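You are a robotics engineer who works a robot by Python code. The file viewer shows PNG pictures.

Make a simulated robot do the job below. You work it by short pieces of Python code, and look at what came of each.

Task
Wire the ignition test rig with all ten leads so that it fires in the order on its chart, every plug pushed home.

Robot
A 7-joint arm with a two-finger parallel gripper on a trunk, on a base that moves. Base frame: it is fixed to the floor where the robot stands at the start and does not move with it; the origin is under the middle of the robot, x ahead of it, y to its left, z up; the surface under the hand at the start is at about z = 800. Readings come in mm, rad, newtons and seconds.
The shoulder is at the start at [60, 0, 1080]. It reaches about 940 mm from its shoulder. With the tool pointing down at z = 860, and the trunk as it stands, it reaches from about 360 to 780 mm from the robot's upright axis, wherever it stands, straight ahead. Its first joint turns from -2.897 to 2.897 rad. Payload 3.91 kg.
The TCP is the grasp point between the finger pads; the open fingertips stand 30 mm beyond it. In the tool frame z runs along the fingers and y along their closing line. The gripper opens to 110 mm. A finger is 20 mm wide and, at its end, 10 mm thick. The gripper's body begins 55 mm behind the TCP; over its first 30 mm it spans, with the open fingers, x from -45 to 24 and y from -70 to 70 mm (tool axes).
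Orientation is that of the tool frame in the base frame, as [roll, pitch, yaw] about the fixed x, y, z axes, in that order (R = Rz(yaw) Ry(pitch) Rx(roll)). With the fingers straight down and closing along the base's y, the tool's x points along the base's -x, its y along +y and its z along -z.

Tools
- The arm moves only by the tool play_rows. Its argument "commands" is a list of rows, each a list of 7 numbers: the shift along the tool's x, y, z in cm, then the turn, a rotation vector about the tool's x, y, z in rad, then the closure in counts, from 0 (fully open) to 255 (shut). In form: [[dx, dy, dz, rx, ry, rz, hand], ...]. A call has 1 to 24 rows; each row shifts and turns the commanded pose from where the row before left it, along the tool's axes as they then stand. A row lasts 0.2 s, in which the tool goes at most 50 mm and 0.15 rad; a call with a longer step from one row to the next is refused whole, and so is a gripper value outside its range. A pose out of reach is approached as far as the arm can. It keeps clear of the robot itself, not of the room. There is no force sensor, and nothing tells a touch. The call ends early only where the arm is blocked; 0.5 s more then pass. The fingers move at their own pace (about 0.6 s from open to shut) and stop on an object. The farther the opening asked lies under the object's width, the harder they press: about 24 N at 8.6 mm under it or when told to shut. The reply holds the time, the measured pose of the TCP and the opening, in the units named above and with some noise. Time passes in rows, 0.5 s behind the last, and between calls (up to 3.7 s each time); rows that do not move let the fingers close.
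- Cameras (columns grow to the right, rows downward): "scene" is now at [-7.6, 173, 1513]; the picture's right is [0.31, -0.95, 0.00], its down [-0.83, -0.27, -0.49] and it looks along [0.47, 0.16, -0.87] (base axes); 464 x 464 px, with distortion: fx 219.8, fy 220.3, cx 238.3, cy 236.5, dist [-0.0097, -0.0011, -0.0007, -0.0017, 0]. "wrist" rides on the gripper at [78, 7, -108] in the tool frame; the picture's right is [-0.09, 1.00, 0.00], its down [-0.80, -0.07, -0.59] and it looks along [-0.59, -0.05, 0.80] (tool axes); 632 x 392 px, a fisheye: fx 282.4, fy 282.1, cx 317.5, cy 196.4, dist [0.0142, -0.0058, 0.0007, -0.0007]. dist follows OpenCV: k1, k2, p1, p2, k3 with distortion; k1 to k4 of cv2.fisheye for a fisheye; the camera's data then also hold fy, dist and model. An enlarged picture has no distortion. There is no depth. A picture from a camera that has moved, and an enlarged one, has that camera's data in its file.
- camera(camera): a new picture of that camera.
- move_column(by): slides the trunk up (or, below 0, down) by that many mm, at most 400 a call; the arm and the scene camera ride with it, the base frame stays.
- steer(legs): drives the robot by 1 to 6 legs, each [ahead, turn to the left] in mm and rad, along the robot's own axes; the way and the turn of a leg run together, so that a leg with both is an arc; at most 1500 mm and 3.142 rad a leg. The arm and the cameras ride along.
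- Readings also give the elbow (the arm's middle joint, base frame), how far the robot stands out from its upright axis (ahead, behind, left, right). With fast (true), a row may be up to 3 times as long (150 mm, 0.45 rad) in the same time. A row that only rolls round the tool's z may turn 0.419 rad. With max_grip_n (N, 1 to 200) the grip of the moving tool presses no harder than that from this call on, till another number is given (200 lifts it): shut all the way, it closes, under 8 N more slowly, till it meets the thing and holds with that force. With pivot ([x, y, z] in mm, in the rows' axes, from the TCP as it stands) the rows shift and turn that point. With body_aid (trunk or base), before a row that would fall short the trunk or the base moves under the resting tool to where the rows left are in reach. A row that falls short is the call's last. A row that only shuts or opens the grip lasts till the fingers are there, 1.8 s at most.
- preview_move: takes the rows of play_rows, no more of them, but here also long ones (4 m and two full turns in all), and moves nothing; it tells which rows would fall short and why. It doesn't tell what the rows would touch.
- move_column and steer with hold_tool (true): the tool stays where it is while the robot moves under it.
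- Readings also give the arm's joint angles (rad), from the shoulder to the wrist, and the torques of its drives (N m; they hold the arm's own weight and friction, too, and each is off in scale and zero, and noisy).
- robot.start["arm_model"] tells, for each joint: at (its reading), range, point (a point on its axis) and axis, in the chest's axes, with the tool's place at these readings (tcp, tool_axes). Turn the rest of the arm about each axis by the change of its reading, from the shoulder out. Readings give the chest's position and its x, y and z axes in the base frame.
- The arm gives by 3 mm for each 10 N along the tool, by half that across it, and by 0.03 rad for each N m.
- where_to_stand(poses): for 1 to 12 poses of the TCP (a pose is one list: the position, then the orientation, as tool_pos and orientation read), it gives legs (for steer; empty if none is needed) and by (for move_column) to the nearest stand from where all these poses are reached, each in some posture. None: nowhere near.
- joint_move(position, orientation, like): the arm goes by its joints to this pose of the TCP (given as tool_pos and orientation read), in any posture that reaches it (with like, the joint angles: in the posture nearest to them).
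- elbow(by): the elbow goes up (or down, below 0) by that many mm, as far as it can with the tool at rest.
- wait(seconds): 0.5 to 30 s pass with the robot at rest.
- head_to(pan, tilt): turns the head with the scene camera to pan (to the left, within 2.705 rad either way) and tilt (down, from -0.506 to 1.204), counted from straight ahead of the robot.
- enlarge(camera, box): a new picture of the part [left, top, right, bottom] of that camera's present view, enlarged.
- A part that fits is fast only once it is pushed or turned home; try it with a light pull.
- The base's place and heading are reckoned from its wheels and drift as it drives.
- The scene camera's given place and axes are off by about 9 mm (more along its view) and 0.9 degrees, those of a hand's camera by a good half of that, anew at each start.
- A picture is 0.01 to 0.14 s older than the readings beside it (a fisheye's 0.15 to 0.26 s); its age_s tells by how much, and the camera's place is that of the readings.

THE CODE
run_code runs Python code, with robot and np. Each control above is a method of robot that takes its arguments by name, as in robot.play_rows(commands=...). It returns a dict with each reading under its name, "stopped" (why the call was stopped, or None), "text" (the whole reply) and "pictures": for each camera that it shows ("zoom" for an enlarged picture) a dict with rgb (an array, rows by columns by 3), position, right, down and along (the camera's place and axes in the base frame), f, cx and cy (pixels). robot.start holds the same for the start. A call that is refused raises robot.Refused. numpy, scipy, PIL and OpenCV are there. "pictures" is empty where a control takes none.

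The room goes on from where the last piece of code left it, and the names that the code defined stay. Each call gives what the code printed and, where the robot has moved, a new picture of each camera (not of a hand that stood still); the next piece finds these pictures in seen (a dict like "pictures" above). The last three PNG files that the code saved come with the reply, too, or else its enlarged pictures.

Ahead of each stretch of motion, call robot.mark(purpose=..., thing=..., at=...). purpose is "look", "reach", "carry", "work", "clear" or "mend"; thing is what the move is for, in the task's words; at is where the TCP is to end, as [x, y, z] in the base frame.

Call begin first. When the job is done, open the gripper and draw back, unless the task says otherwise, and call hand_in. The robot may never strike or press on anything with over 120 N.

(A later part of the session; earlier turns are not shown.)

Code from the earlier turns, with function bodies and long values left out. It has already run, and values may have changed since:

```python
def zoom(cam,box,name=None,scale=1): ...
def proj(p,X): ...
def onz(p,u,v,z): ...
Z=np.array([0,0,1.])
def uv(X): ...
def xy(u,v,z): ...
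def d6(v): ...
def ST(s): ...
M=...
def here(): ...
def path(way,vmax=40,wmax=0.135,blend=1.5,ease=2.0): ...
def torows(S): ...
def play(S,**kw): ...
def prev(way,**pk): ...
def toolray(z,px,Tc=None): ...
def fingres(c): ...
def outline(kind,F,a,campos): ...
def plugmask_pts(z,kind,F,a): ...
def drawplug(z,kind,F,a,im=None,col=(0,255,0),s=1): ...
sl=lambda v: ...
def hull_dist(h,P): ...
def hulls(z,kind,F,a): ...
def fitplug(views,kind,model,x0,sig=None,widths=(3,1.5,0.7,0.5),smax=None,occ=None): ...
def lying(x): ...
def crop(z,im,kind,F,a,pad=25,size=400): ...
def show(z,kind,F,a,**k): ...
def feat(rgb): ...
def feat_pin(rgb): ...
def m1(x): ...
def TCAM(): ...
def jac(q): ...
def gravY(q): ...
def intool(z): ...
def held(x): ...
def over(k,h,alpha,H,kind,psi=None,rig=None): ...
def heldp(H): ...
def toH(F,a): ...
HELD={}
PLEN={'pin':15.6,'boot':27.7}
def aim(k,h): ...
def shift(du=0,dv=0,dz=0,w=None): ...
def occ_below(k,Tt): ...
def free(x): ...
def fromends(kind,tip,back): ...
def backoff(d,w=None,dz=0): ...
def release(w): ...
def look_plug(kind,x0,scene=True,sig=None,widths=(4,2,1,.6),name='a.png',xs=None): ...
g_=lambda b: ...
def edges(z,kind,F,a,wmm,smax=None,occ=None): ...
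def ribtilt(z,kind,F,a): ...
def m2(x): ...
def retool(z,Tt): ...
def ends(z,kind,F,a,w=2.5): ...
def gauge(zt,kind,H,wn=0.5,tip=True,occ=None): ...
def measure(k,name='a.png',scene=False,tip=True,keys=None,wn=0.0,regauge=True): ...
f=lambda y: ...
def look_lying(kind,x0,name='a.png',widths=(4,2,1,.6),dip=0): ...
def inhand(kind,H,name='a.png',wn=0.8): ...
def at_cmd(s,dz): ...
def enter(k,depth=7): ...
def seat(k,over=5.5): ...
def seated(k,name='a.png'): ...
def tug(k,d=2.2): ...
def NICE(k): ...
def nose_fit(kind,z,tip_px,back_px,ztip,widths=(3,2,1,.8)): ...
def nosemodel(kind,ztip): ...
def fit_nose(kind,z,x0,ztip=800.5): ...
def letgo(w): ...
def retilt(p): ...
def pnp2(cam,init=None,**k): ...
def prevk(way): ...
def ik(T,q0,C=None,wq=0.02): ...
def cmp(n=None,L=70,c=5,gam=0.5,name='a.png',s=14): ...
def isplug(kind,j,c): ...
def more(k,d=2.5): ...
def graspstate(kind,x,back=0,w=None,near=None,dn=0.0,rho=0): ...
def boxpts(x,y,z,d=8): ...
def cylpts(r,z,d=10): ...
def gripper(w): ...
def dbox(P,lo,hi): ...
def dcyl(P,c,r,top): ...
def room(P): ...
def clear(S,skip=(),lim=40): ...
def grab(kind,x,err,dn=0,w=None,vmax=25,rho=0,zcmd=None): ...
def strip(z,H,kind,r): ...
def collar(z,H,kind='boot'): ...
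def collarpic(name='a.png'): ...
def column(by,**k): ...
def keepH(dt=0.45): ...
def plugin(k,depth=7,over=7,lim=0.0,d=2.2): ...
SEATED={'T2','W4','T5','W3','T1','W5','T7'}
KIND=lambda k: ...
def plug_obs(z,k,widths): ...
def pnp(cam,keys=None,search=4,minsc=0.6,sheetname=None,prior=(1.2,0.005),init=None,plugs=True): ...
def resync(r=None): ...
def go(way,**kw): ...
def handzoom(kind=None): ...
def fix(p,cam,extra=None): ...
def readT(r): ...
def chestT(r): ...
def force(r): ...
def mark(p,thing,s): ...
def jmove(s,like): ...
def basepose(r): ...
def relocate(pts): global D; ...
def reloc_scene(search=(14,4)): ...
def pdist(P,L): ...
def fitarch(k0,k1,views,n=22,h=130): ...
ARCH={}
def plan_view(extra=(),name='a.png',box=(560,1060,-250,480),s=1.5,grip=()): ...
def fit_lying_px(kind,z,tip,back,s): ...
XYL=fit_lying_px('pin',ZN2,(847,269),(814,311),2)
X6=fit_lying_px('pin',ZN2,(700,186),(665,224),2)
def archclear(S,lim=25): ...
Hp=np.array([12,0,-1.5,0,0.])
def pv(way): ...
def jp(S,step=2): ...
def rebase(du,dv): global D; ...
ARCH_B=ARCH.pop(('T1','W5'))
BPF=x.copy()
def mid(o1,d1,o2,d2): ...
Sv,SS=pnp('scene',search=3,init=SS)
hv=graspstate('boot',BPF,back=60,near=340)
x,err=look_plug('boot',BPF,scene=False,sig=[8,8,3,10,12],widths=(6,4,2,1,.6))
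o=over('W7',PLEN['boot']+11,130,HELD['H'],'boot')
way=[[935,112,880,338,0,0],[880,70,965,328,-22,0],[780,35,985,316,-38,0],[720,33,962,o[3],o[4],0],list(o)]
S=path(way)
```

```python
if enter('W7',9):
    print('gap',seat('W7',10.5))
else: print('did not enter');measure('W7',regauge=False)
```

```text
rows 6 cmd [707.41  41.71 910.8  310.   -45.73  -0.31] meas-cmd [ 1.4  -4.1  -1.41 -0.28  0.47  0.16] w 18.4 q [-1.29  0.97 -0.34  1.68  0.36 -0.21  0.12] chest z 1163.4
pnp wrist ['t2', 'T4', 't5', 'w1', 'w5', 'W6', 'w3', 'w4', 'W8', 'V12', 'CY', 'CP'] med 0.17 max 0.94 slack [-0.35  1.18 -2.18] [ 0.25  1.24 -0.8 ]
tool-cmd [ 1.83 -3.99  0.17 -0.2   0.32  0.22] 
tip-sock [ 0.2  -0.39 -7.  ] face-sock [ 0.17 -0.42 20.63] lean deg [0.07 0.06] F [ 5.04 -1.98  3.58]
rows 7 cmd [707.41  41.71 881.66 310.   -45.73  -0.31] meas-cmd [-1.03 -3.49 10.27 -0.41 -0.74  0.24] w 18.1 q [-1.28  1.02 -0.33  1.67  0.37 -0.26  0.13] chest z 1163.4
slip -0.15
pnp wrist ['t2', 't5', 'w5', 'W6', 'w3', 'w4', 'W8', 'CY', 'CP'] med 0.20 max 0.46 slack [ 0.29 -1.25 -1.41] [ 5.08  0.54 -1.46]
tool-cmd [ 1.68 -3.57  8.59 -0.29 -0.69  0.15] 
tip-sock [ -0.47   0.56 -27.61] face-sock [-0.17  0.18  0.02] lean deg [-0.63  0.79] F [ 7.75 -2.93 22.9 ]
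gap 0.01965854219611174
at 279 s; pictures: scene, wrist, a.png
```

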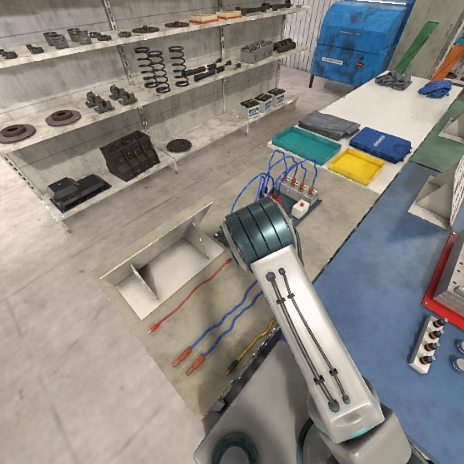

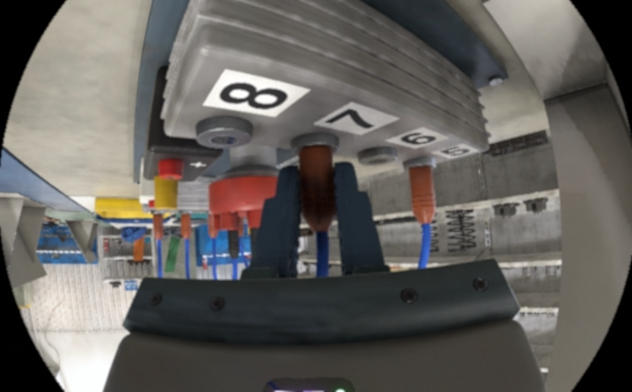

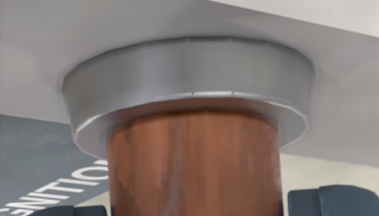

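```python
print('gap after pull',tug('W7',3.5))
```

```text
rows 2 cmd [707.41  41.71 895.58 310.   -45.73  -0.31] meas-cmd [-0.12 -2.28 -3.35 -0.3   0.06  0.24] w 18.1 q [-1.28  1.01 -0.33  1.67  0.37 -0.24  0.13] chest z 1162.7
slip -0.03
pnp wrist ['t2', 't5', 'w5', 'W6', 'w3', 'w4', 'W8', 'CY', 'CP'] med 0.08 max 0.43 slack [-0.58 -1.88  0.06] [ 1.11  1.16 -0.98]
tool-cmd [ 1.42 -3.3  -5.29 -0.26 -0.05  0.26] 
tip-sock [ -0.36   0.53 -27.52] face-sock [-0.29  0.35  0.12] lean deg [-0.14  0.37] F [ 3.27  0.2  -2.  ]
gap after pull 0.11863473261610125
at 280 s; pictures: scene, wrist, a.png
```

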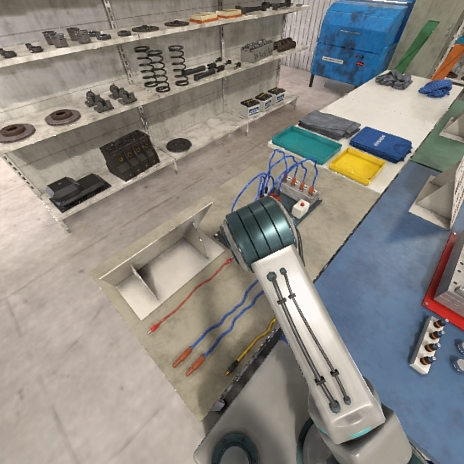

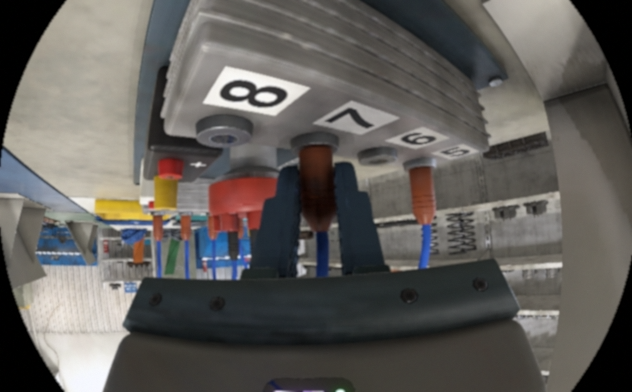

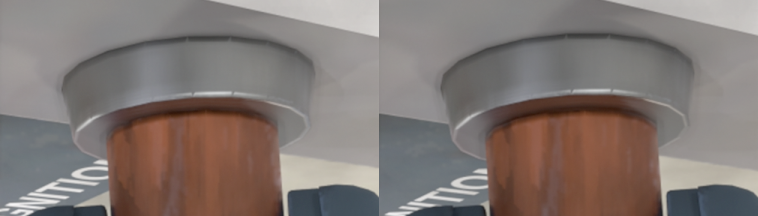

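```python
SEATED.add('W7')
t_=np.linspace(0,np.pi,22);A_=np.array([644,197,950.]);B_=np.array([711,36,920.])
ARCH[('T6','W7')]=A_+(B_-A_)*((1-np.cos(t_))/2)[:,None]+160*np.sin(t_)[:,None]*Z
q=M['q'].copy()
for k in['TC','T4','T3','V12']:
    out=[]
    for al in([120,130,140,150] if k=='V12' else [160,170,175,180,190,200]):
        qq,e=ik(ST(over(k,-7,al,Hp,'pin')),np.array([-.6,1.3,.2,.9,-.5,.7,-.3]));out.append((al,round(qq[3],2),round(e,1)))
    print(k,out)
g=graspstate('pin',XYL,near=450,dn=1.5);hov=g.copy();hov[2]=868
way=[list(backoff(60,28)),[805,-35,985,332,-22,0,30],[930,-15,945,400,20,0,32],list(hov)]
S=path(way);clear(S,lim=25);archclear(S,lim=45);jp(S,3);prev(way)
```

```text
TC [(160, np.float64(0.69), np.float64(0.0)), (170, np.float64(0.42), np.float64(0.0)), (175, np.float64(0.21), np.float64(4.5)), (180, np.float64(0.21), np.float64(12.8)), (190, np.float64(0.21), np.float64(30.7)), (200, np.float64(0.21), np.float64(49.7))]
T4 [(160, np.float64(1.0), np.float64(0.0)), (170, np.float64(0.87), np.float64(0.0)), (175, np.float64(0.78), np.float64(0.0)), (180, np.float64(0.65), np.float64(0.0)), (190, np.float64(0.21), np.float64(5.0)), (200, np.float64(0.21), np.float64(24.6))]
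T3 [(160, np.float64(0.8), np.float64(0.0)), (170, np.float64(0.6), np.float64(0.0)), (175, np.float64(0.4), np.float64(0.0)), (180, np.float64(0.21), np.float64(6.0)), (190, np.float64(0.21), np.float64(24.5)), (200, np.float64(0.21), np.float64(43.9))]
V12 [(120, np.float64(0.7), np.float64(0.0)), (130, np.float64(0.7), np.float64(0.0)), (140, np.float64(0.63), np.float64(0.0)), (150, np.float64(0.44), np.float64(0.0))]
clearances {'fingers-bankR': (24, 0), 'fingers-towers': (20, 0), 'fingers-plugs': (0, 0)}
arches {'fingers-T6': (4, 0)}
0 [712.  36. 902. 310. -46.] [-1.27  0.97 -0.32  1.69  0.35 -0.24  0.12] 0.0
3 [759.  -6. 953. 317. -38.] [-1.16  0.73 -0.18  1.89  0.19 -0.12  0.04] 0.0
6 [806. -33. 982. 333. -22.] [-0.88  0.6   0.08  1.88  0.06  0.28 -0.21] 0.0
9 [842. -29. 973. 352. -10.] [-0.75  0.65  0.18  1.79 -0.04  0.57 -0.51] 0.0
12 [877. -24. 962. 371.   2.] [-0.76  0.69  0.17  1.73 -0.2   0.76 -0.72] 0.0
15 [912. -18. 951. 390.  14.] [-0.84  0.7   0.12  1.77 -0.42  0.82 -0.85] 0.0
18 [943.  -8. 930. 410.  25.] [-0.96  0.71  0.02  1.9  -0.72  0.71 -0.88] 0.0
21 [970.   5. 899. 430.  35.] [-1.17  0.77 -0.23  2.08 -1.23  0.47 -0.61] 0.0
24 [995.  17. 871. 448.  44.] [-1.09  0.85 -0.16  2.26 -2.17  0.65  0.06] 0.0
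25 [997.  18. 868. 450.  45.] [-1.07  0.86 -0.16  2.28 -2.24  0.69  0.09] 0.0
24 every row is in reach
at 280 s; pictures: scene, wrist
```

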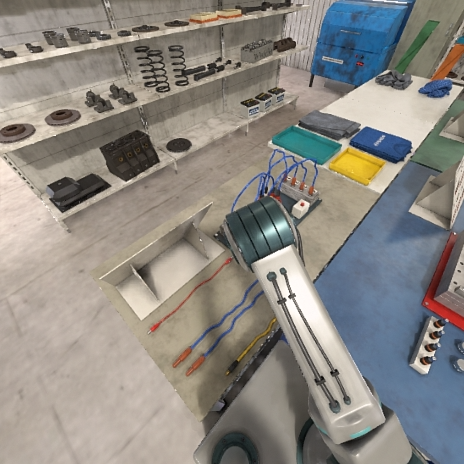

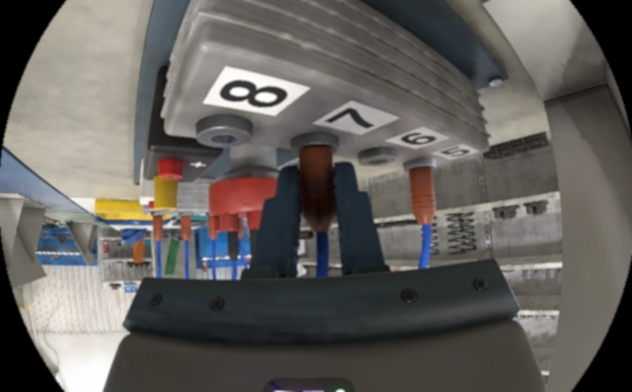

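```python
oc=over('TC',24.5,165,Hp,'pin')
carry=[[995,25,850,445,38],[965,150,950,405,-10],[860,235,975,358,-40],[740,222,960,345,-45],list(oc)]
print(pv(way+[g]+carry)['text'])
mark('clear','boot in socket 7',backoff(55))
letgo(28)
way[0]=list(backoff(60,28))
mark('reach','plug of the yellow lead',g)
r=go(way,vmax=42,wmax=0.145)
x,err,Wv=look_lying('pin',XYL,widths=(6,4,2,1,.6))
z=zoom('scene',[205,135,335,275],'b.png',2)
```

```text
every row is in reach
rows 2 cmd [707.41  41.71 892.08 310.   -45.73  -0.31] meas-cmd [-1.16 -2.39 -2.97  0.16  0.12  0.24] w 28.1 q [-1.27  1.01 -0.32  1.66  0.36 -0.24  0.12] chest z 1163.0
rows 24 cmd [997.37  18.24 868.   450.04  45.     0.  ] meas-cmd [ 0.   -4.19 -2.13 -0.04 -0.31 -0.19] w 31.4 q [-1.19  0.89 -0.27  2.28 -2.27  0.62  0.19] chest z 1163.1
plug [994.14  30.41 809.08  89.92   0.  ] (148, 0.04970337423296654, 0.8243243243243243) [0. 0.] tool-cmd [-1.54 -2.49  0.62 -0.12 -0.21 -0.19]
at 287 s; pictures: scene, wrist, a.png, b.png
```

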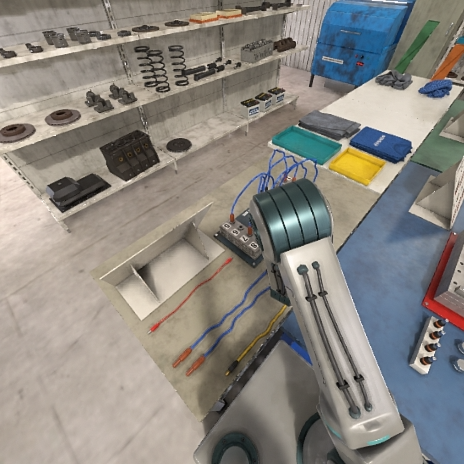

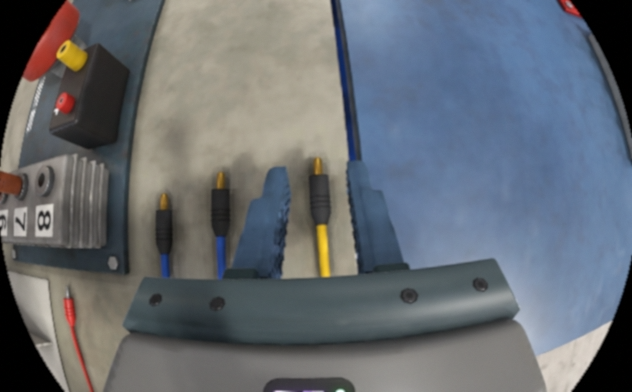

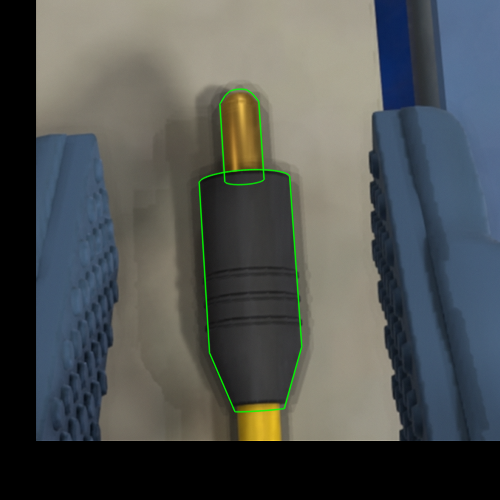

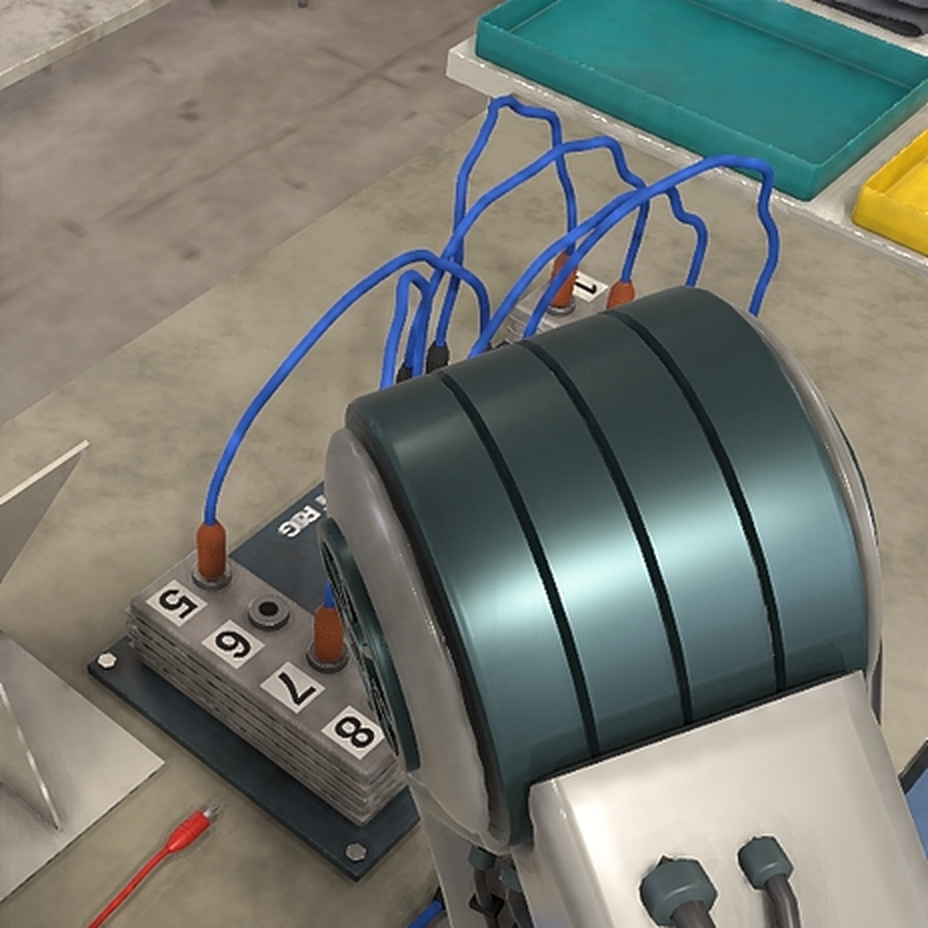

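```python
r=grab('pin',x,err*[.7,1,1,0,0,0],dn=1.4,w=26)
inhand('pin',[12,0,-1.5,0,0])
```

```text
rows 6 cmd [995.2   20.9  809.86 449.92  45.     0.  ] meas-cmd [-1.87 -2.71 -1.7   0.04 -0.08 -0.23] w 13.9 q [-1.15  1.05 -0.22  2.19 -2.31  0.68  0.27] chest z 1162.9
F [1.19 0.07 0.16]
in hand [12.44 -0.8  -2.44 -0.34  0.15] tip n -2.54 left [0. 0.] (0.10367234985865505, 0.631578947368421)
at 288 s; pictures: scene, wrist, a.png
```

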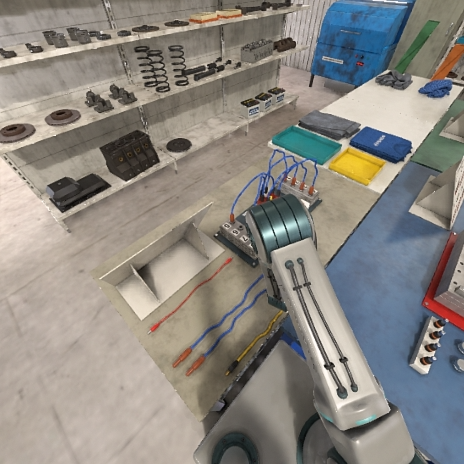

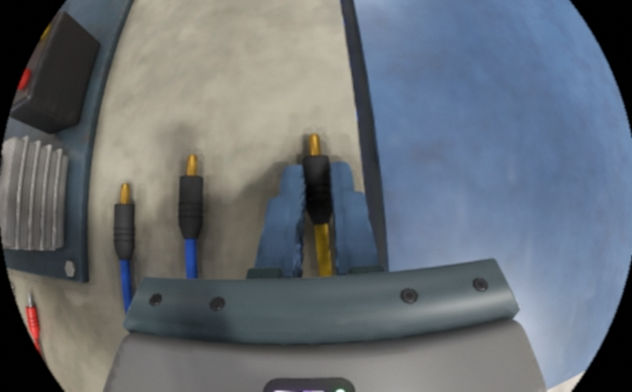

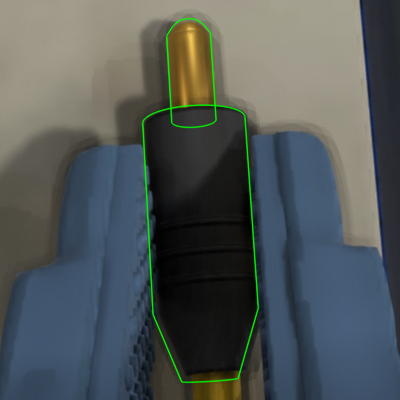

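```python
keepH()
oc=over('TC',24.5,166,HELD['H'],'pin');oc[:3]+=[1.5,2.5,2.5];e_=oc.copy();e_[:3]+=[29,-7,0]
carry=[[995,28,850,446,38],[965,150,950,405,-10],[860,235,975,358,-40],[750,222,958,346,-45],list(e_)]
S=path(carry);S[:,6]=14;clear(S,lim=25);archclear(S,lim=25);S=np.array([np.r_[oc,14],np.r_[oc,14]-[0,0,27,0,0,0,0]]);clear(S,lim=25);archclear(S)
mark('carry','plug of the yellow lead to the middle tower of the cap',oc)
r=go(carry,vmax=36,wmax=0.13)
HELD.pop('slack',None)
off=measure('TC',regauge=False);cmp(name='b.png')
z=zoom('scene',[225,145,345,275],'c.png',2)
```

```text
clearances {'fingers-table': (13, 0), 'fingers-plugs': (15, 22)}
arches {'fingers-T5': (12, 22)}
clearances {'fingers-plugs': (6, 1), 'fingers-towers': (6, 1)}
arches {'fingers-T2': (17, 1), 'body-T2': (23, 0), 'fingers-T5': (-2, 0), 'body-T5': (8, 1), 'fingers-T1': (21, 0), 'fingers-T6': (23, 0)}
rows 25 cmd [692.5  229.94 957.16 346.   -45.4    0.15] meas-cmd [-3.07 -2.11 -3.04  0.    0.31  0.04] w 13.9 q [-0.94  1.31 -0.73  0.87 -1.5  -0.87  1.69] chest z 1162.2
pnp wrist ['t2', 'T3', 'T4', 't5', 't7', 'w1', 'w2', 'W6', 'w3', 'w7', 'w4', 'V12'] med 0.14 max 0.54 slack [-1.87 -1.66  0.24] [4.97 2.43 0.48]
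tool-cmd [-0.57 -0.81 -4.56  0.11  0.46  0.08] 
tip-sock [30.16 -5.33  6.92] face-sock [30.03 -5.32 22.42] lean deg [ 0.46 -0.04] F [-0.71  1.15 -1.1 ]
at 295 s; pictures: scene, wrist, a.png, b.png, c.png
```

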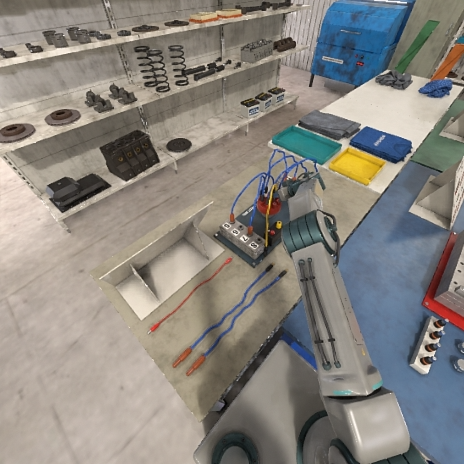

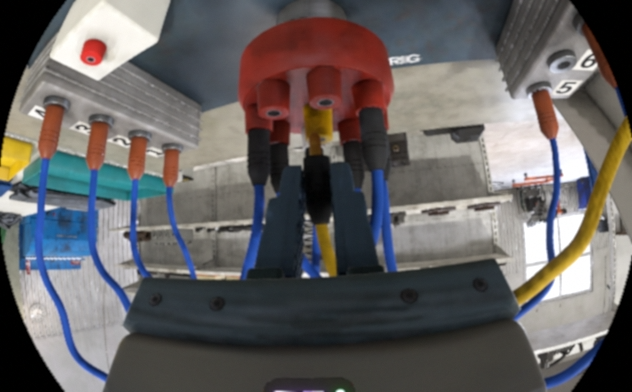

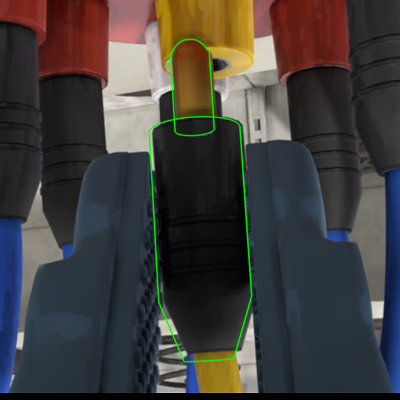

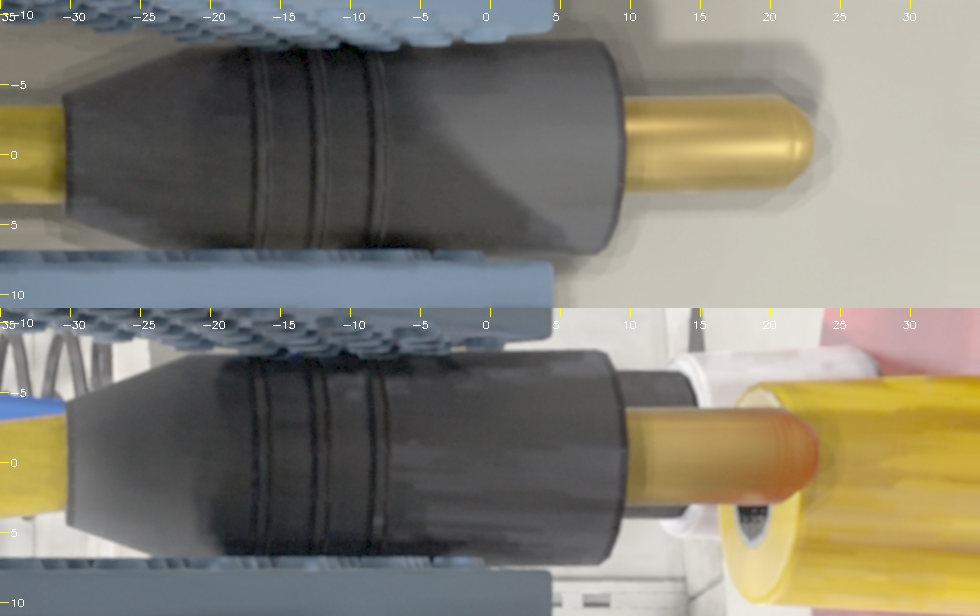

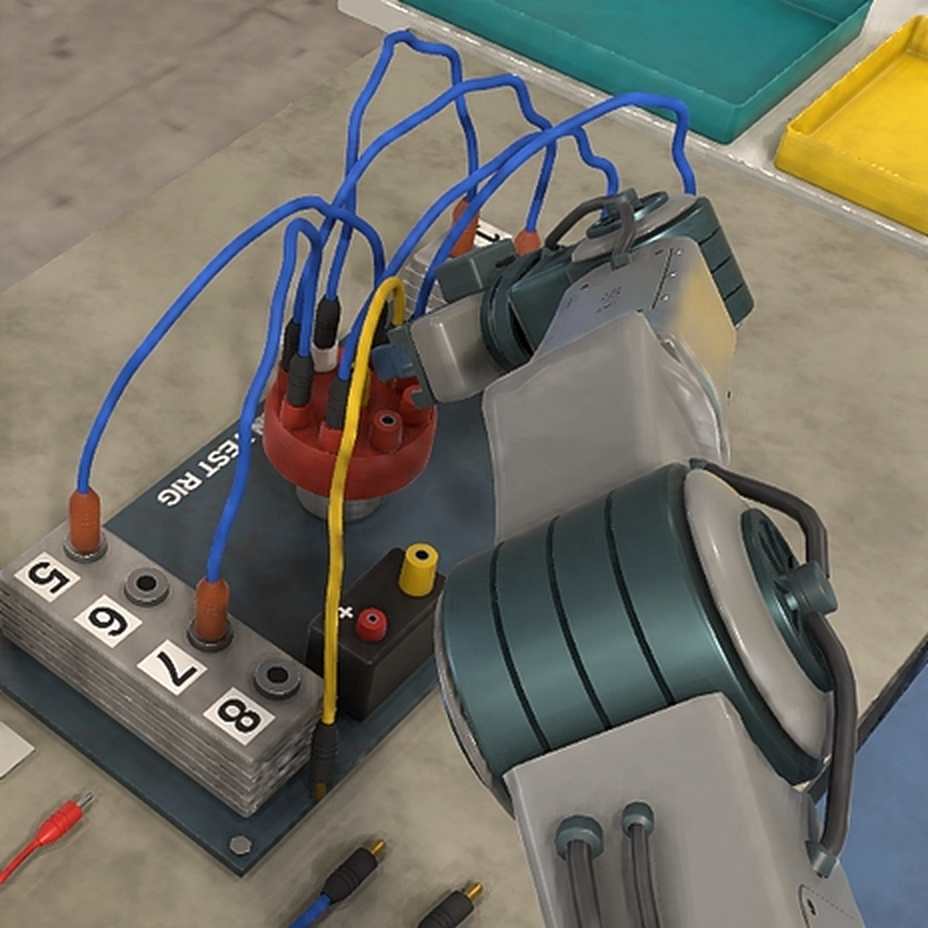

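```python
Sv,SS=pnp('scene',search=3,init=SS)
z=zoom('scene',[252,232,286,266],'a.png',1.5);zf=fix(z,'scene',SS)
zc=fix(zoom('scene',[225,145,345,275]),'scene',SS)
for zz_ in(799,805,811,820,840): print(zz_,uv(onz(zc,320/2,796/2,zz_)))
print(nose_fit('pin',zc,(320/2,796/2),(329/2,724/2),811),nose_fit('pin',zc,(320/2,796/2),(329/2,724/2),800))
print([ (P,proj(zf,xy(*P))*1.5) for P in[(812,30,799),(812,30,811),(792,30,871),(792,30,811)]])
```

```text
pnp scene ['T4', 'W6', 'W8', 'CY', 'CP'] med 0.14 max 0.30 slack [ 6.8   2.4  -2.94] [-0.03 -0.9  -0.08]
799 [809.08  30.78 799.  ]
805 [811.13  27.33 805.  ]
811 [813.17  23.89 811.  ]
820 [816.24  18.72 820.  ]
840 [823.06   7.23 840.  ]
[array([810.41,  27.49, 825.82, -52.53,  72.94]), array([804.77,  36.91, 810.91, -57.18,  -0.33])] [array([806.51,  34.05, 814.73, -52.83,  71.86]), array([801.02,  43.22, 800.2 , -57.15,   0.76])]
[((812, 30, 799), array([[276.42, 514.14]])), ((812, 30, 811), array([[281.86, 482.95]])), ((792, 30, 871), array([[232.81, 262.06]])), ((792, 30, 811), array([[208.04, 429.09]]))]
at 295 s; pictures: a.png
```

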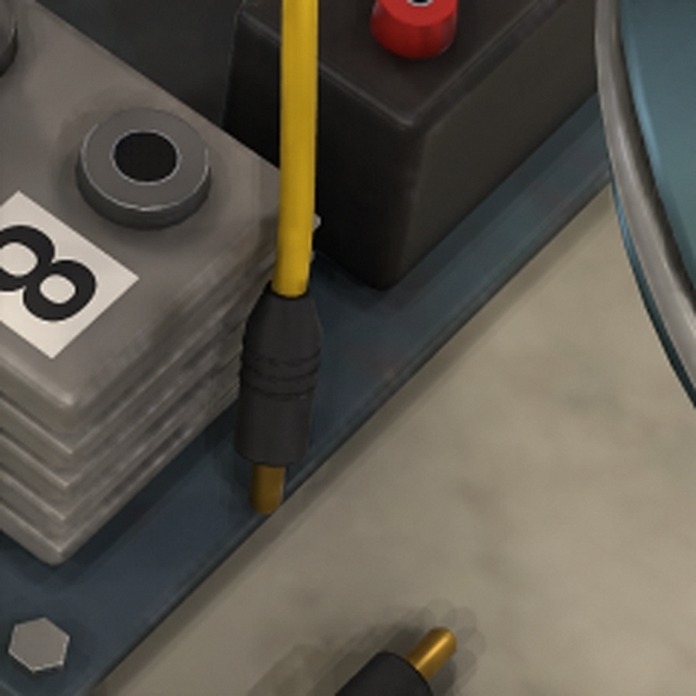

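```python
keepH(0.5)
off=measure('TC',regauge=False,name=None)
s=at_cmd(aim('TC',5.0),0);print(s)
r=go([list(s)],vmax=14)
off=measure('TC',regauge=False);cmp(name='b.png')
z=zoom('scene',[225,145,345,275],'c.png',2)
```

```text
pnp wrist ['t2', 'T3', 'T4', 't5', 't7', 'w1', 'w2', 'W6', 'w3', 'w7', 'w4', 'V12'] med 0.12 max 0.54 slack [-1.86 -1.64  0.25] [5.1  2.38 0.39]
tool-cmd [-0.58 -0.81 -4.56  0.11  0.47  0.08] 
tip-sock [30.2  -5.34  6.92] face-sock [30.05 -5.32 22.42] lean deg [ 0.55 -0.05] F [-0.71  1.15 -1.1 ]
[662.56 235.25 955.22 346.   -45.95   0.07   0.  ]
rows 5 cmd [662.56 235.25 955.22 346.   -45.95   0.07] meas-cmd [-2.83 -1.94 -2.05  0.08  0.17  0.04] w 13.9 q [-0.9   1.4  -0.75  0.65 -1.54 -0.86  1.84] chest z 1162.2
pnp wrist ['t2', 'T3', 'T4', 't5', 't7', 'TC', 'w1', 'w2', 'W6', 'w3', 'w4', 'V12'] med 0.16 max 0.48 slack [-1.45 -0.17 -1.23] [ 6.41  0.97 -2.95]
tool-cmd [-0.35 -1.28 -3.12  0.17  0.33  0.05] 
tip-sock [ 0.15 -0.48  6.45] face-sock [ 0.19 -0.48 21.95] lean deg [-0.14  0.  ] F [ 0.22  1.02 -0.46]
at 296 s; pictures: scene, wrist, a.png, b.png, c.png
```

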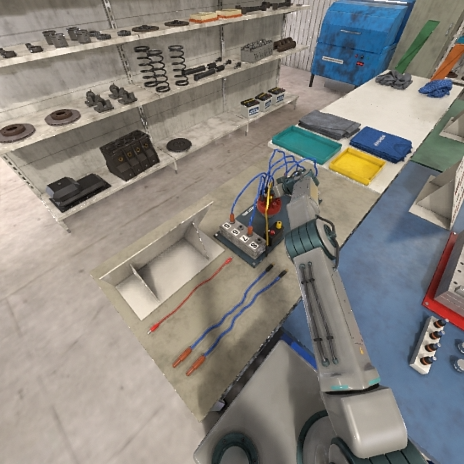

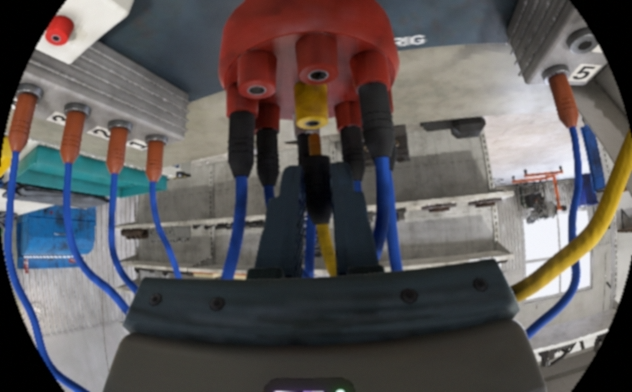

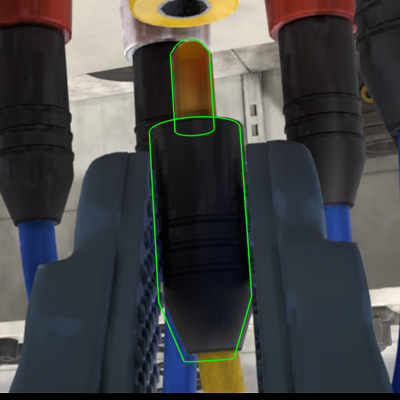

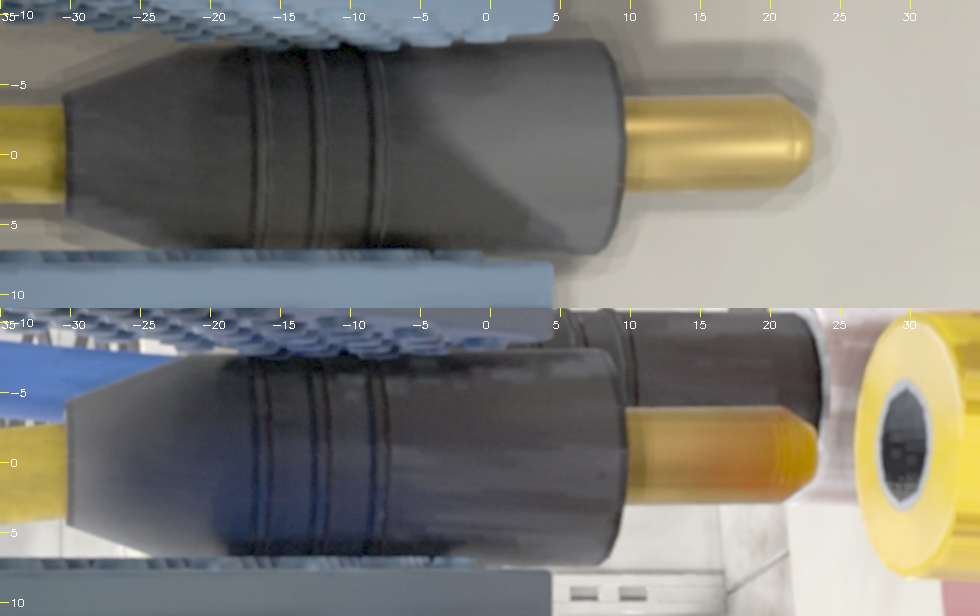

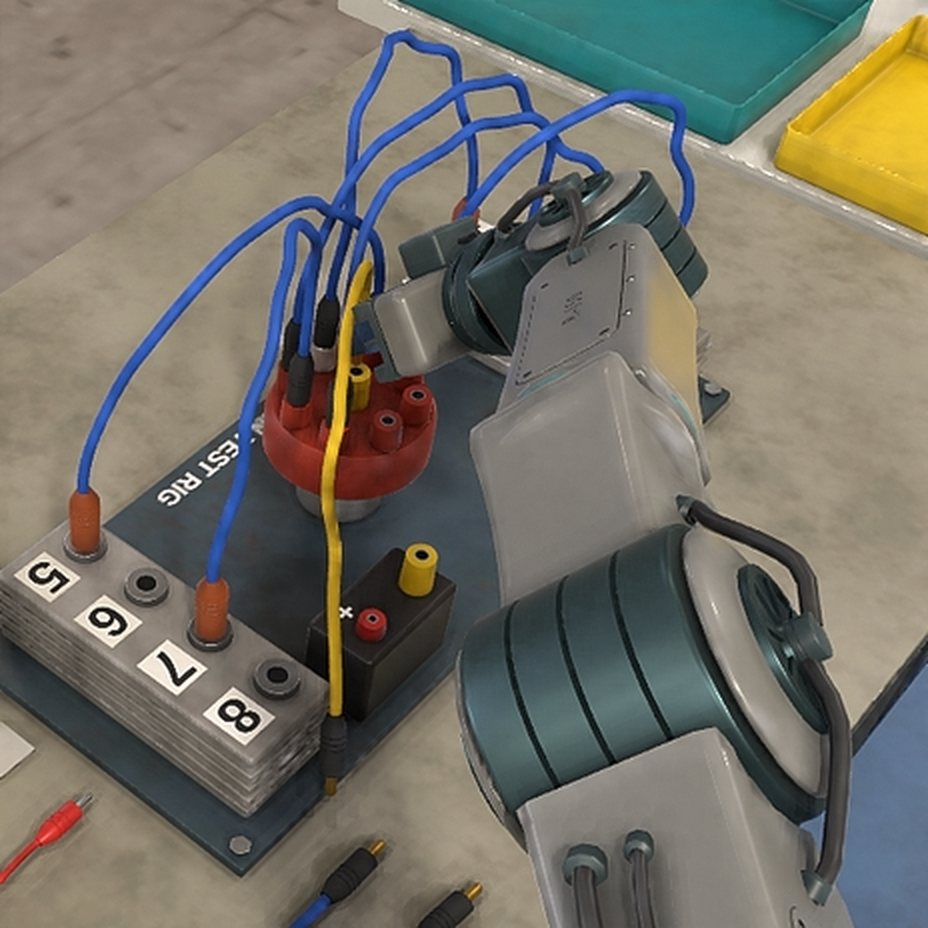

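```python
HELD['H'][4]-=0.5;HELD['H'][1]+=0.05
off=measure('TC',regauge=False,name=None)
mark('work','push the plug into '+NICE('TC'),at_cmd(aim('TC',0),-15.5))
r=play(np.array([at_cmd(aim('TC',3.0),0),at_cmd(aim('TC',1.0),0)]))
off=measure('TC',regauge=False)
```

```text
pnp wrist ['t2', 'T3', 'T4', 't5', 't7', 'TC', 'w1', 'w2', 'W6', 'w3', 'w4', 'V12'] med 0.15 max 0.46 slack [-1.47 -0.21 -1.25] [ 6.18  1.11 -2.98]
tool-cmd [-0.34 -1.28 -3.12  0.18  0.31  0.05] 
tip-sock [ 0.18 -0.4   6.45] face-sock [ 0.19 -0.53 21.95] lean deg [-0.04  0.49] F [ 0.22  1.02 -0.46]
rows 2 cmd [662.36 235.88 949.79 346.   -45.8   -0.41] meas-cmd [-3.12 -2.51  0.38 -0.01  0.31  0.26] w 13.9 q [-0.9   1.42 -0.75  0.63 -1.55 -0.86  1.86] chest z 1162.2
pnp wrist ['t2', 'T3', 'T4', 't5', 't7', 'TC', 'w1', 'w2', 'W6', 'w3', 'w4', 'V12'] med 0.15 max 0.35 slack [-0.85  0.89 -1.42] [ 0.12  0.93 -4.47]
tool-cmd [-0.48 -1.68 -0.12  0.13  0.26  0.37] 
tip-sock [-0.13 -0.25  4.01] face-sock [-0.14 -0.34 19.51] lean deg [0.03 0.32] F [ 0.02  0.81 -0.34]
at 297 s; pictures: scene, wrist, a.png
```

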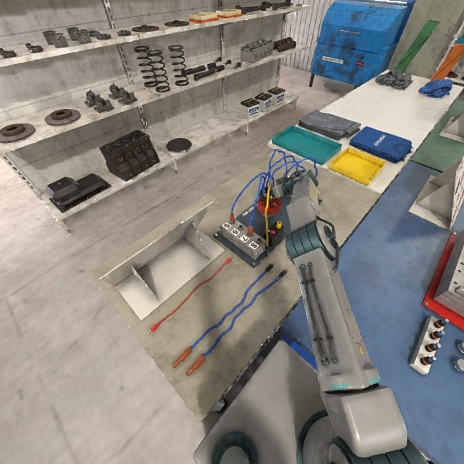

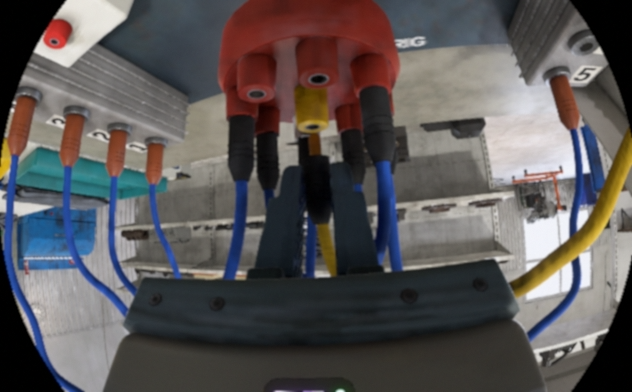

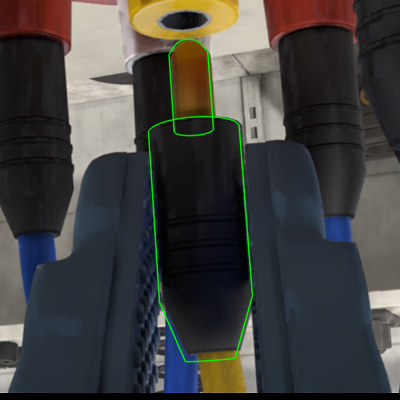

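```python
if enter('TC',6):
    print('gap',seat('TC',8.5))
else: print('did not enter');measure('TC',regauge=False)
```

```text
rows 5 cmd [662.51 236.28 939.78 346.   -45.75  -0.73] meas-cmd [-0.78 -2.53  0.36  0.2  -0.21  0.11] w 13.9 q [-0.89  1.43 -0.74  0.63 -1.54 -0.86  1.84] chest z 1162.2
pnp wrist ['t1', 't2', 'T3', 'T4', 't5', 't7', 'w1', 'w2', 'w3', 'w4', 'V12'] med 0.14 max 0.54 slack [-0.63  0.89 -1.5 ] [ 4.14 -0.16 -2.9 ]
tool-cmd [ 0.55 -1.5   0.25  0.22 -0.09  0.24] 
tip-sock [ 0.84  0.16 -5.62] face-sock [0.94 0.17 9.88] lean deg [-0.38 -0.05] F [ 2.09 -0.85  3.62]
rows 5 cmd [662.51 236.28 921.78 346.   -45.75  -0.73] meas-cmd [-0.63 -2.3   9.88  0.31 -0.78  0.07] w 13.9 q [-0.88  1.45 -0.73  0.61 -1.53 -0.85  1.83] chest z 1162.4
slip 0.18
pnp wrist ['t1', 't2', 'T3', 'T4', 't5', 't7', 'w1', 'w2', 'w4', 'V12'] med 0.15 max 0.58 slack [-0.64 -0.51 -0.58] [ 4.38  0.59 -1.18]
tool-cmd [ 0.77 -1.48  8.36  0.19 -0.59  0.12] 
tip-sock [  0.81   0.18 -15.68] face-sock [ 1.05  0.19 -0.18] lean deg [-0.89 -0.04] F [ 4.72 -3.15 17.03]
gap -0.1780042783331055
at 299 s; pictures: scene, wrist, a.png
```

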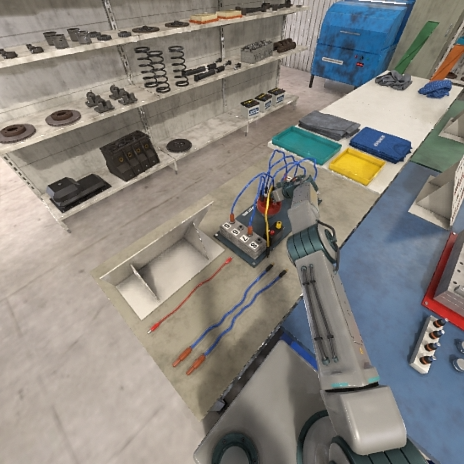

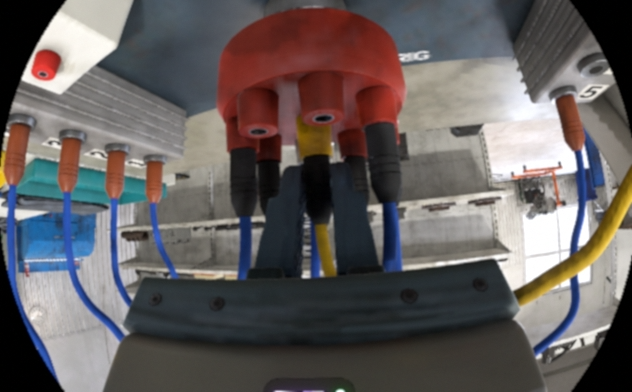

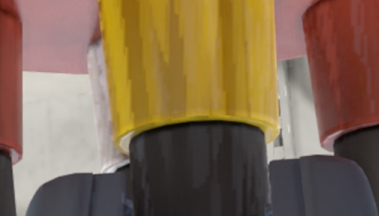

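```python
print('gap after pull',tug('TC',7.0))
z=zoom('scene',[225,145,345,275],'c.png',2)
z=zoom('scene',[252,232,286,266],'b.png',1.5)
```

```text
rows 2 cmd [662.51 236.28 937.25 346.   -45.75  -0.73] meas-cmd [-1.4  -2.33 -4.76  0.21  0.19 -0.02] w 13.9 q [-0.88  1.45 -0.74  0.61 -1.54 -0.86  1.85] chest z 1161.8
slip 0.01
pnp wrist ['t1', 't2', 'T3', 'T4', 't5', 't7', 'w1', 'w2', 'w4', 'V12'] med 0.14 max 0.62 slack [-1.49 -2.91 -1.54] [-3.76 -0.76 -2.08]
tool-cmd [ 0.62 -1.42 -7.08  0.16 -0.15  0.07] 
tip-sock [  0.86   0.16 -15.67] face-sock [ 0.99  0.21 -0.17] lean deg [-0.47 -0.19] F [ 2.26 -2.34 -2.82]
gap after pull -0.1700219625513455
at 300 s; pictures: scene, wrist, a.png, c.png, b.png
```

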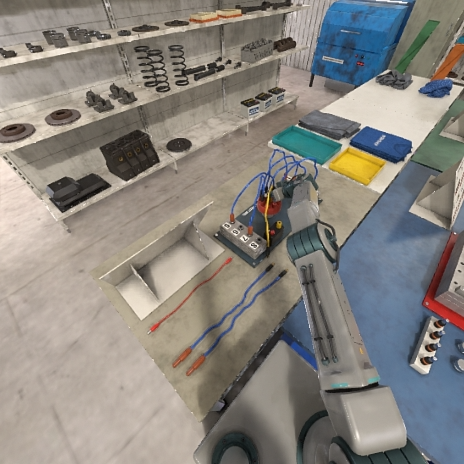

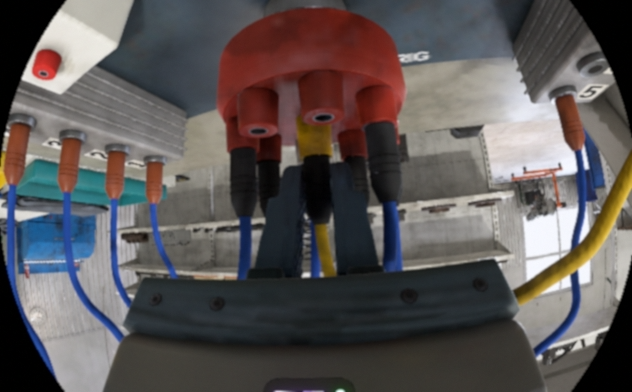

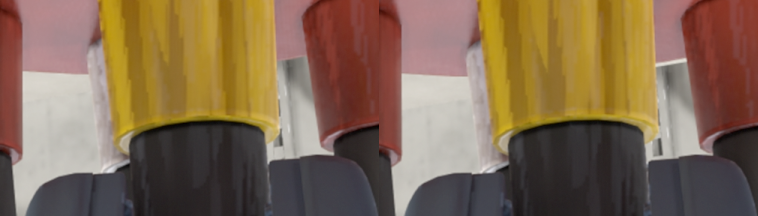

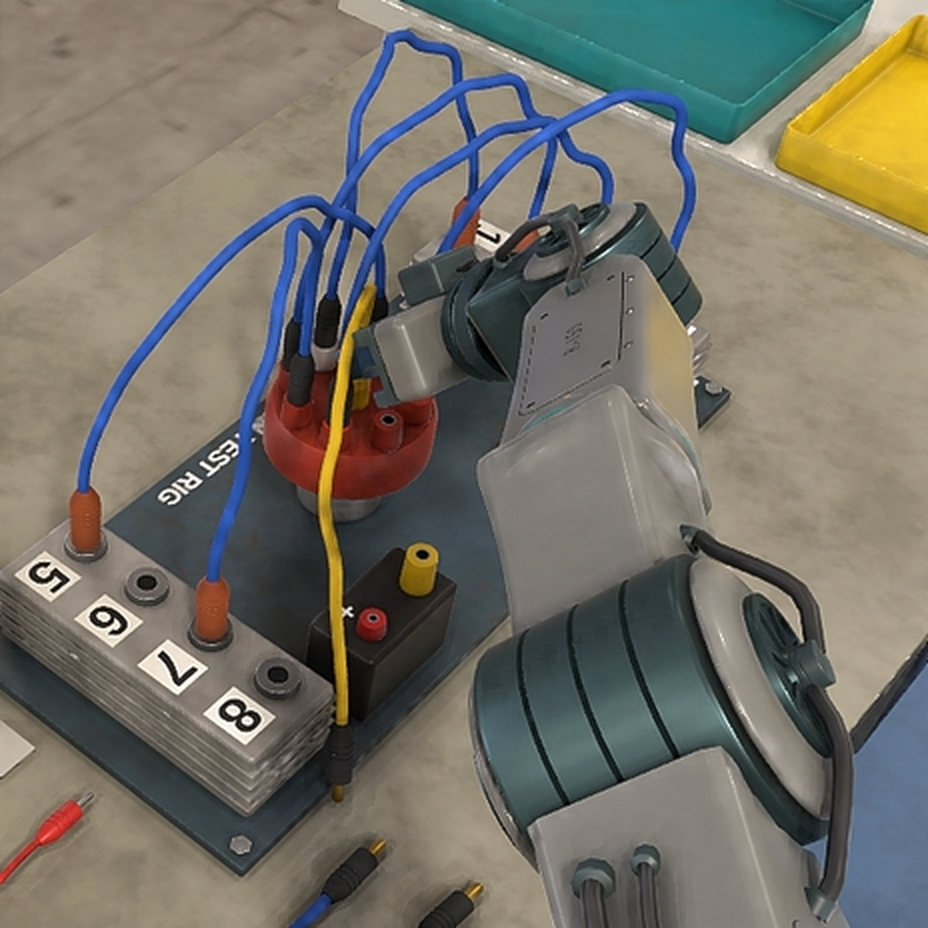

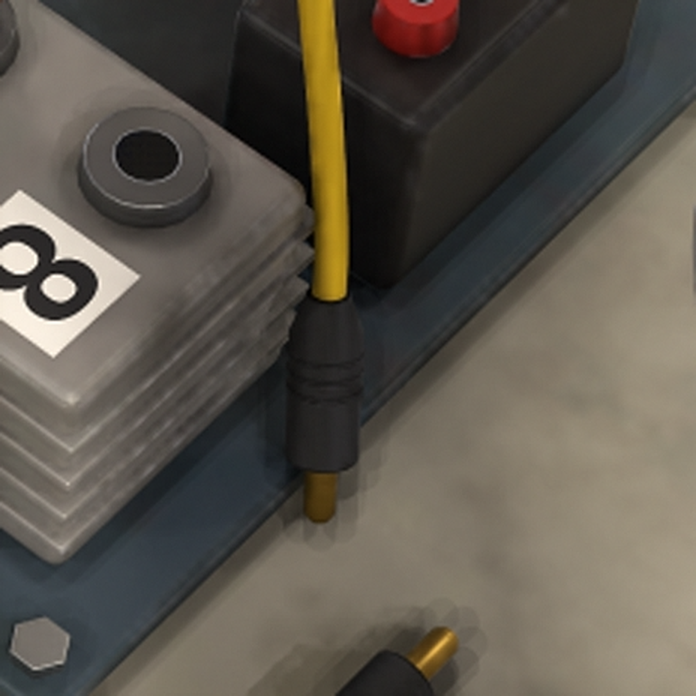

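```python
SEATED.add('TC')
Sv,SS=pnp('scene',search=3,init=SS)
zf=fix(z,'scene',SS);c=nose_fit('pin',zf,(320/1.5,517/1.5),(331/1.5,300/1.5),800);print(c)
YP=fit_nose('pin',zf,c[0],800)
F_,a_=free(YP);bk=uv(F_-39*a_)
ARCH[('Yf','x')]=np.array([(660,236,957),(665,230,995),(682,210,1018),(710,172,1015),(745,127,975),(785,78,912),bk,uv(F_)],float)
g=graspstate('pin',X6,near=450,dn=1.5);hov=g.copy();hov[2]=868
b=backoff(22,21);b[2]-=4
way=[list(b),[765,242,958,350,-44,0,24],[885,175,985,382,-15,0,30],[880,35,930,432,30,0,32],list(hov)]
S=path(way,wmax=.145);clear(S,lim=25);archclear(S,lim=30);jp(S,3)
o4=over('T4',24.5,180,Hp,'pin')
carry=[[858,0,850,448,40],[835,20,950,430,0],[815,120,990,395,-35],[765,215,962,362,-45],list(o4)]
print(pv(way+[g]+carry)['text'])
```

```text
pnp scene ['T4', 'W6', 'W8', 'CY', 'CP'] med 0.16 max 0.32 slack [ 7.11  2.63 -3.08] [ 0.03 -1.18 -0.27]
[array([815.42,  38.75, 814.37, -43.42,  68.  ]), array([810.49,  47.23, 801.07, -53.74,   3.97])]
plug [818.36  34.16 815.46  48.77  85.97] (60, 0.15300908089476056, 0.5333333333333333)
clearances {'fingers-towers': (18, 0), 'fingers-plugs': (0, 0)}
arches {'fingers-T2': (18, 0), 'fingers-T5': (6, 0), 'body-T5': (17, 0), 'fingers-T1': (28, 0), 'fingers-T6': (25, 0), 'fingers-Yf': (7, 0), 'body-Yf': (-4, 0)}
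0 [671. 236. 941. 346. -46.] [-0.89  1.4  -0.73  0.68 -1.53 -0.87  1.8 ] 0.0
3 [769. 236. 960. 352. -42.] [-0.87  1.24 -0.73  1.02 -1.54 -1.03  1.49] 0.0
6 [840. 200. 975. 370. -26.] [-0.9   1.18 -0.85  1.06 -1.83 -1.27  1.37] 0.0
9 [884. 158. 978. 388.  -9.] [-1.06  1.14 -0.97  1.2  -2.07 -1.3   1.14] 0.0
12 [883. 106. 958. 407.   7.] [-1.32  1.14 -1.05  1.39 -2.23 -1.12  0.96] 0.0
15 [881.  55. 938. 425.  24.] [-1.61  1.16 -1.1   1.67 -2.31 -0.78  0.78] 0.0
18 [867.  12. 890. 443.  40.] [-1.83  1.23 -1.    1.88 -2.27 -0.3   0.65] 0.0
20 [860.  -0. 868. 450.  45.] [-1.86  1.26 -0.93  1.93 -2.25 -0.11  0.63] 0.0
every row is in reach
at 300 s; pictures: scene, wrist, 4282_zoom.png, 4283_zoom.png, 4284_zoom.png
```

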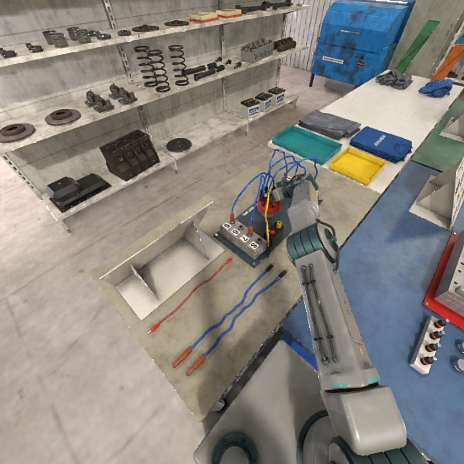

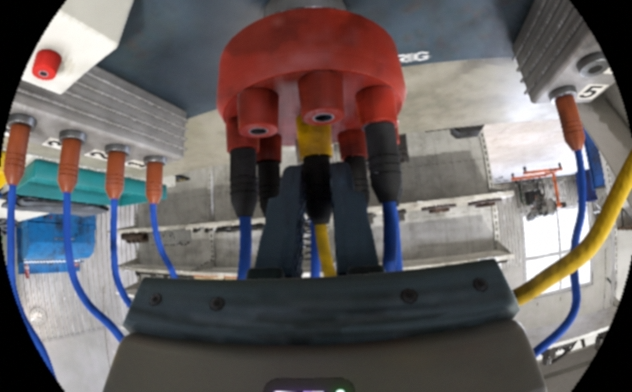

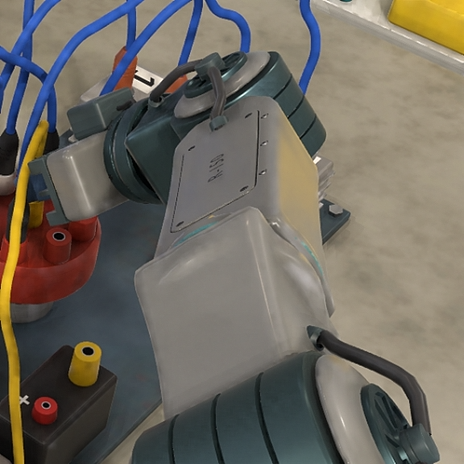

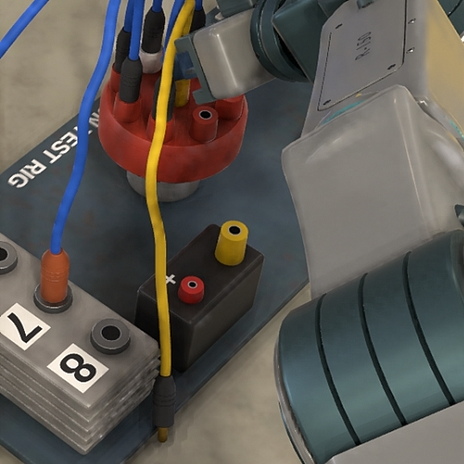

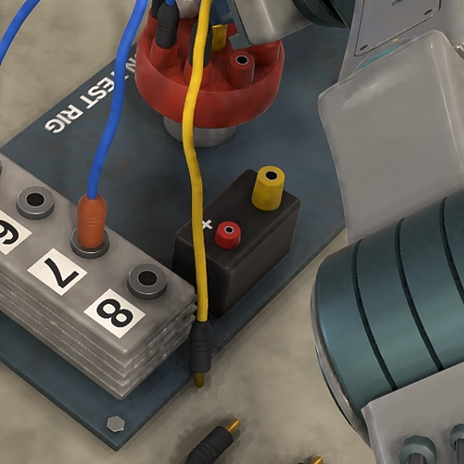

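```python
YP=c[0].copy()
mark('clear','yellow plug in the middle tower',way[1])
HELD['d']=5.5;letgo(21)
b=backoff(22,21);b[2]-=4
r=go([list(b),[765,244,958,350,-44,0,24]],vmax=28)
print(force(r));z=zoom('scene',[225,145,345,275],'c.png',2)
```

```text
rows 2 cmd [662.51 236.28 931.75 346.   -45.75  -0.73] meas-cmd [-1.36 -0.96 -1.28  0.29  0.25 -0.1 ] w 20.9 q [-0.87  1.46 -0.74  0.58 -1.55 -0.86  1.87] chest z 1162.2
rows 6 cmd [765. 244. 958. 350. -44.   0.] meas-cmd [-2.52 -1.42 -1.88 -0.06 -0.   -0.02] w 23.7 q [-0.86  1.24 -0.7   1.02 -1.5  -0.99  1.49] chest z 1162.2
[ 1.22 -1.33  0.72]
at 302 s; pictures: scene, wrist, c.png
```

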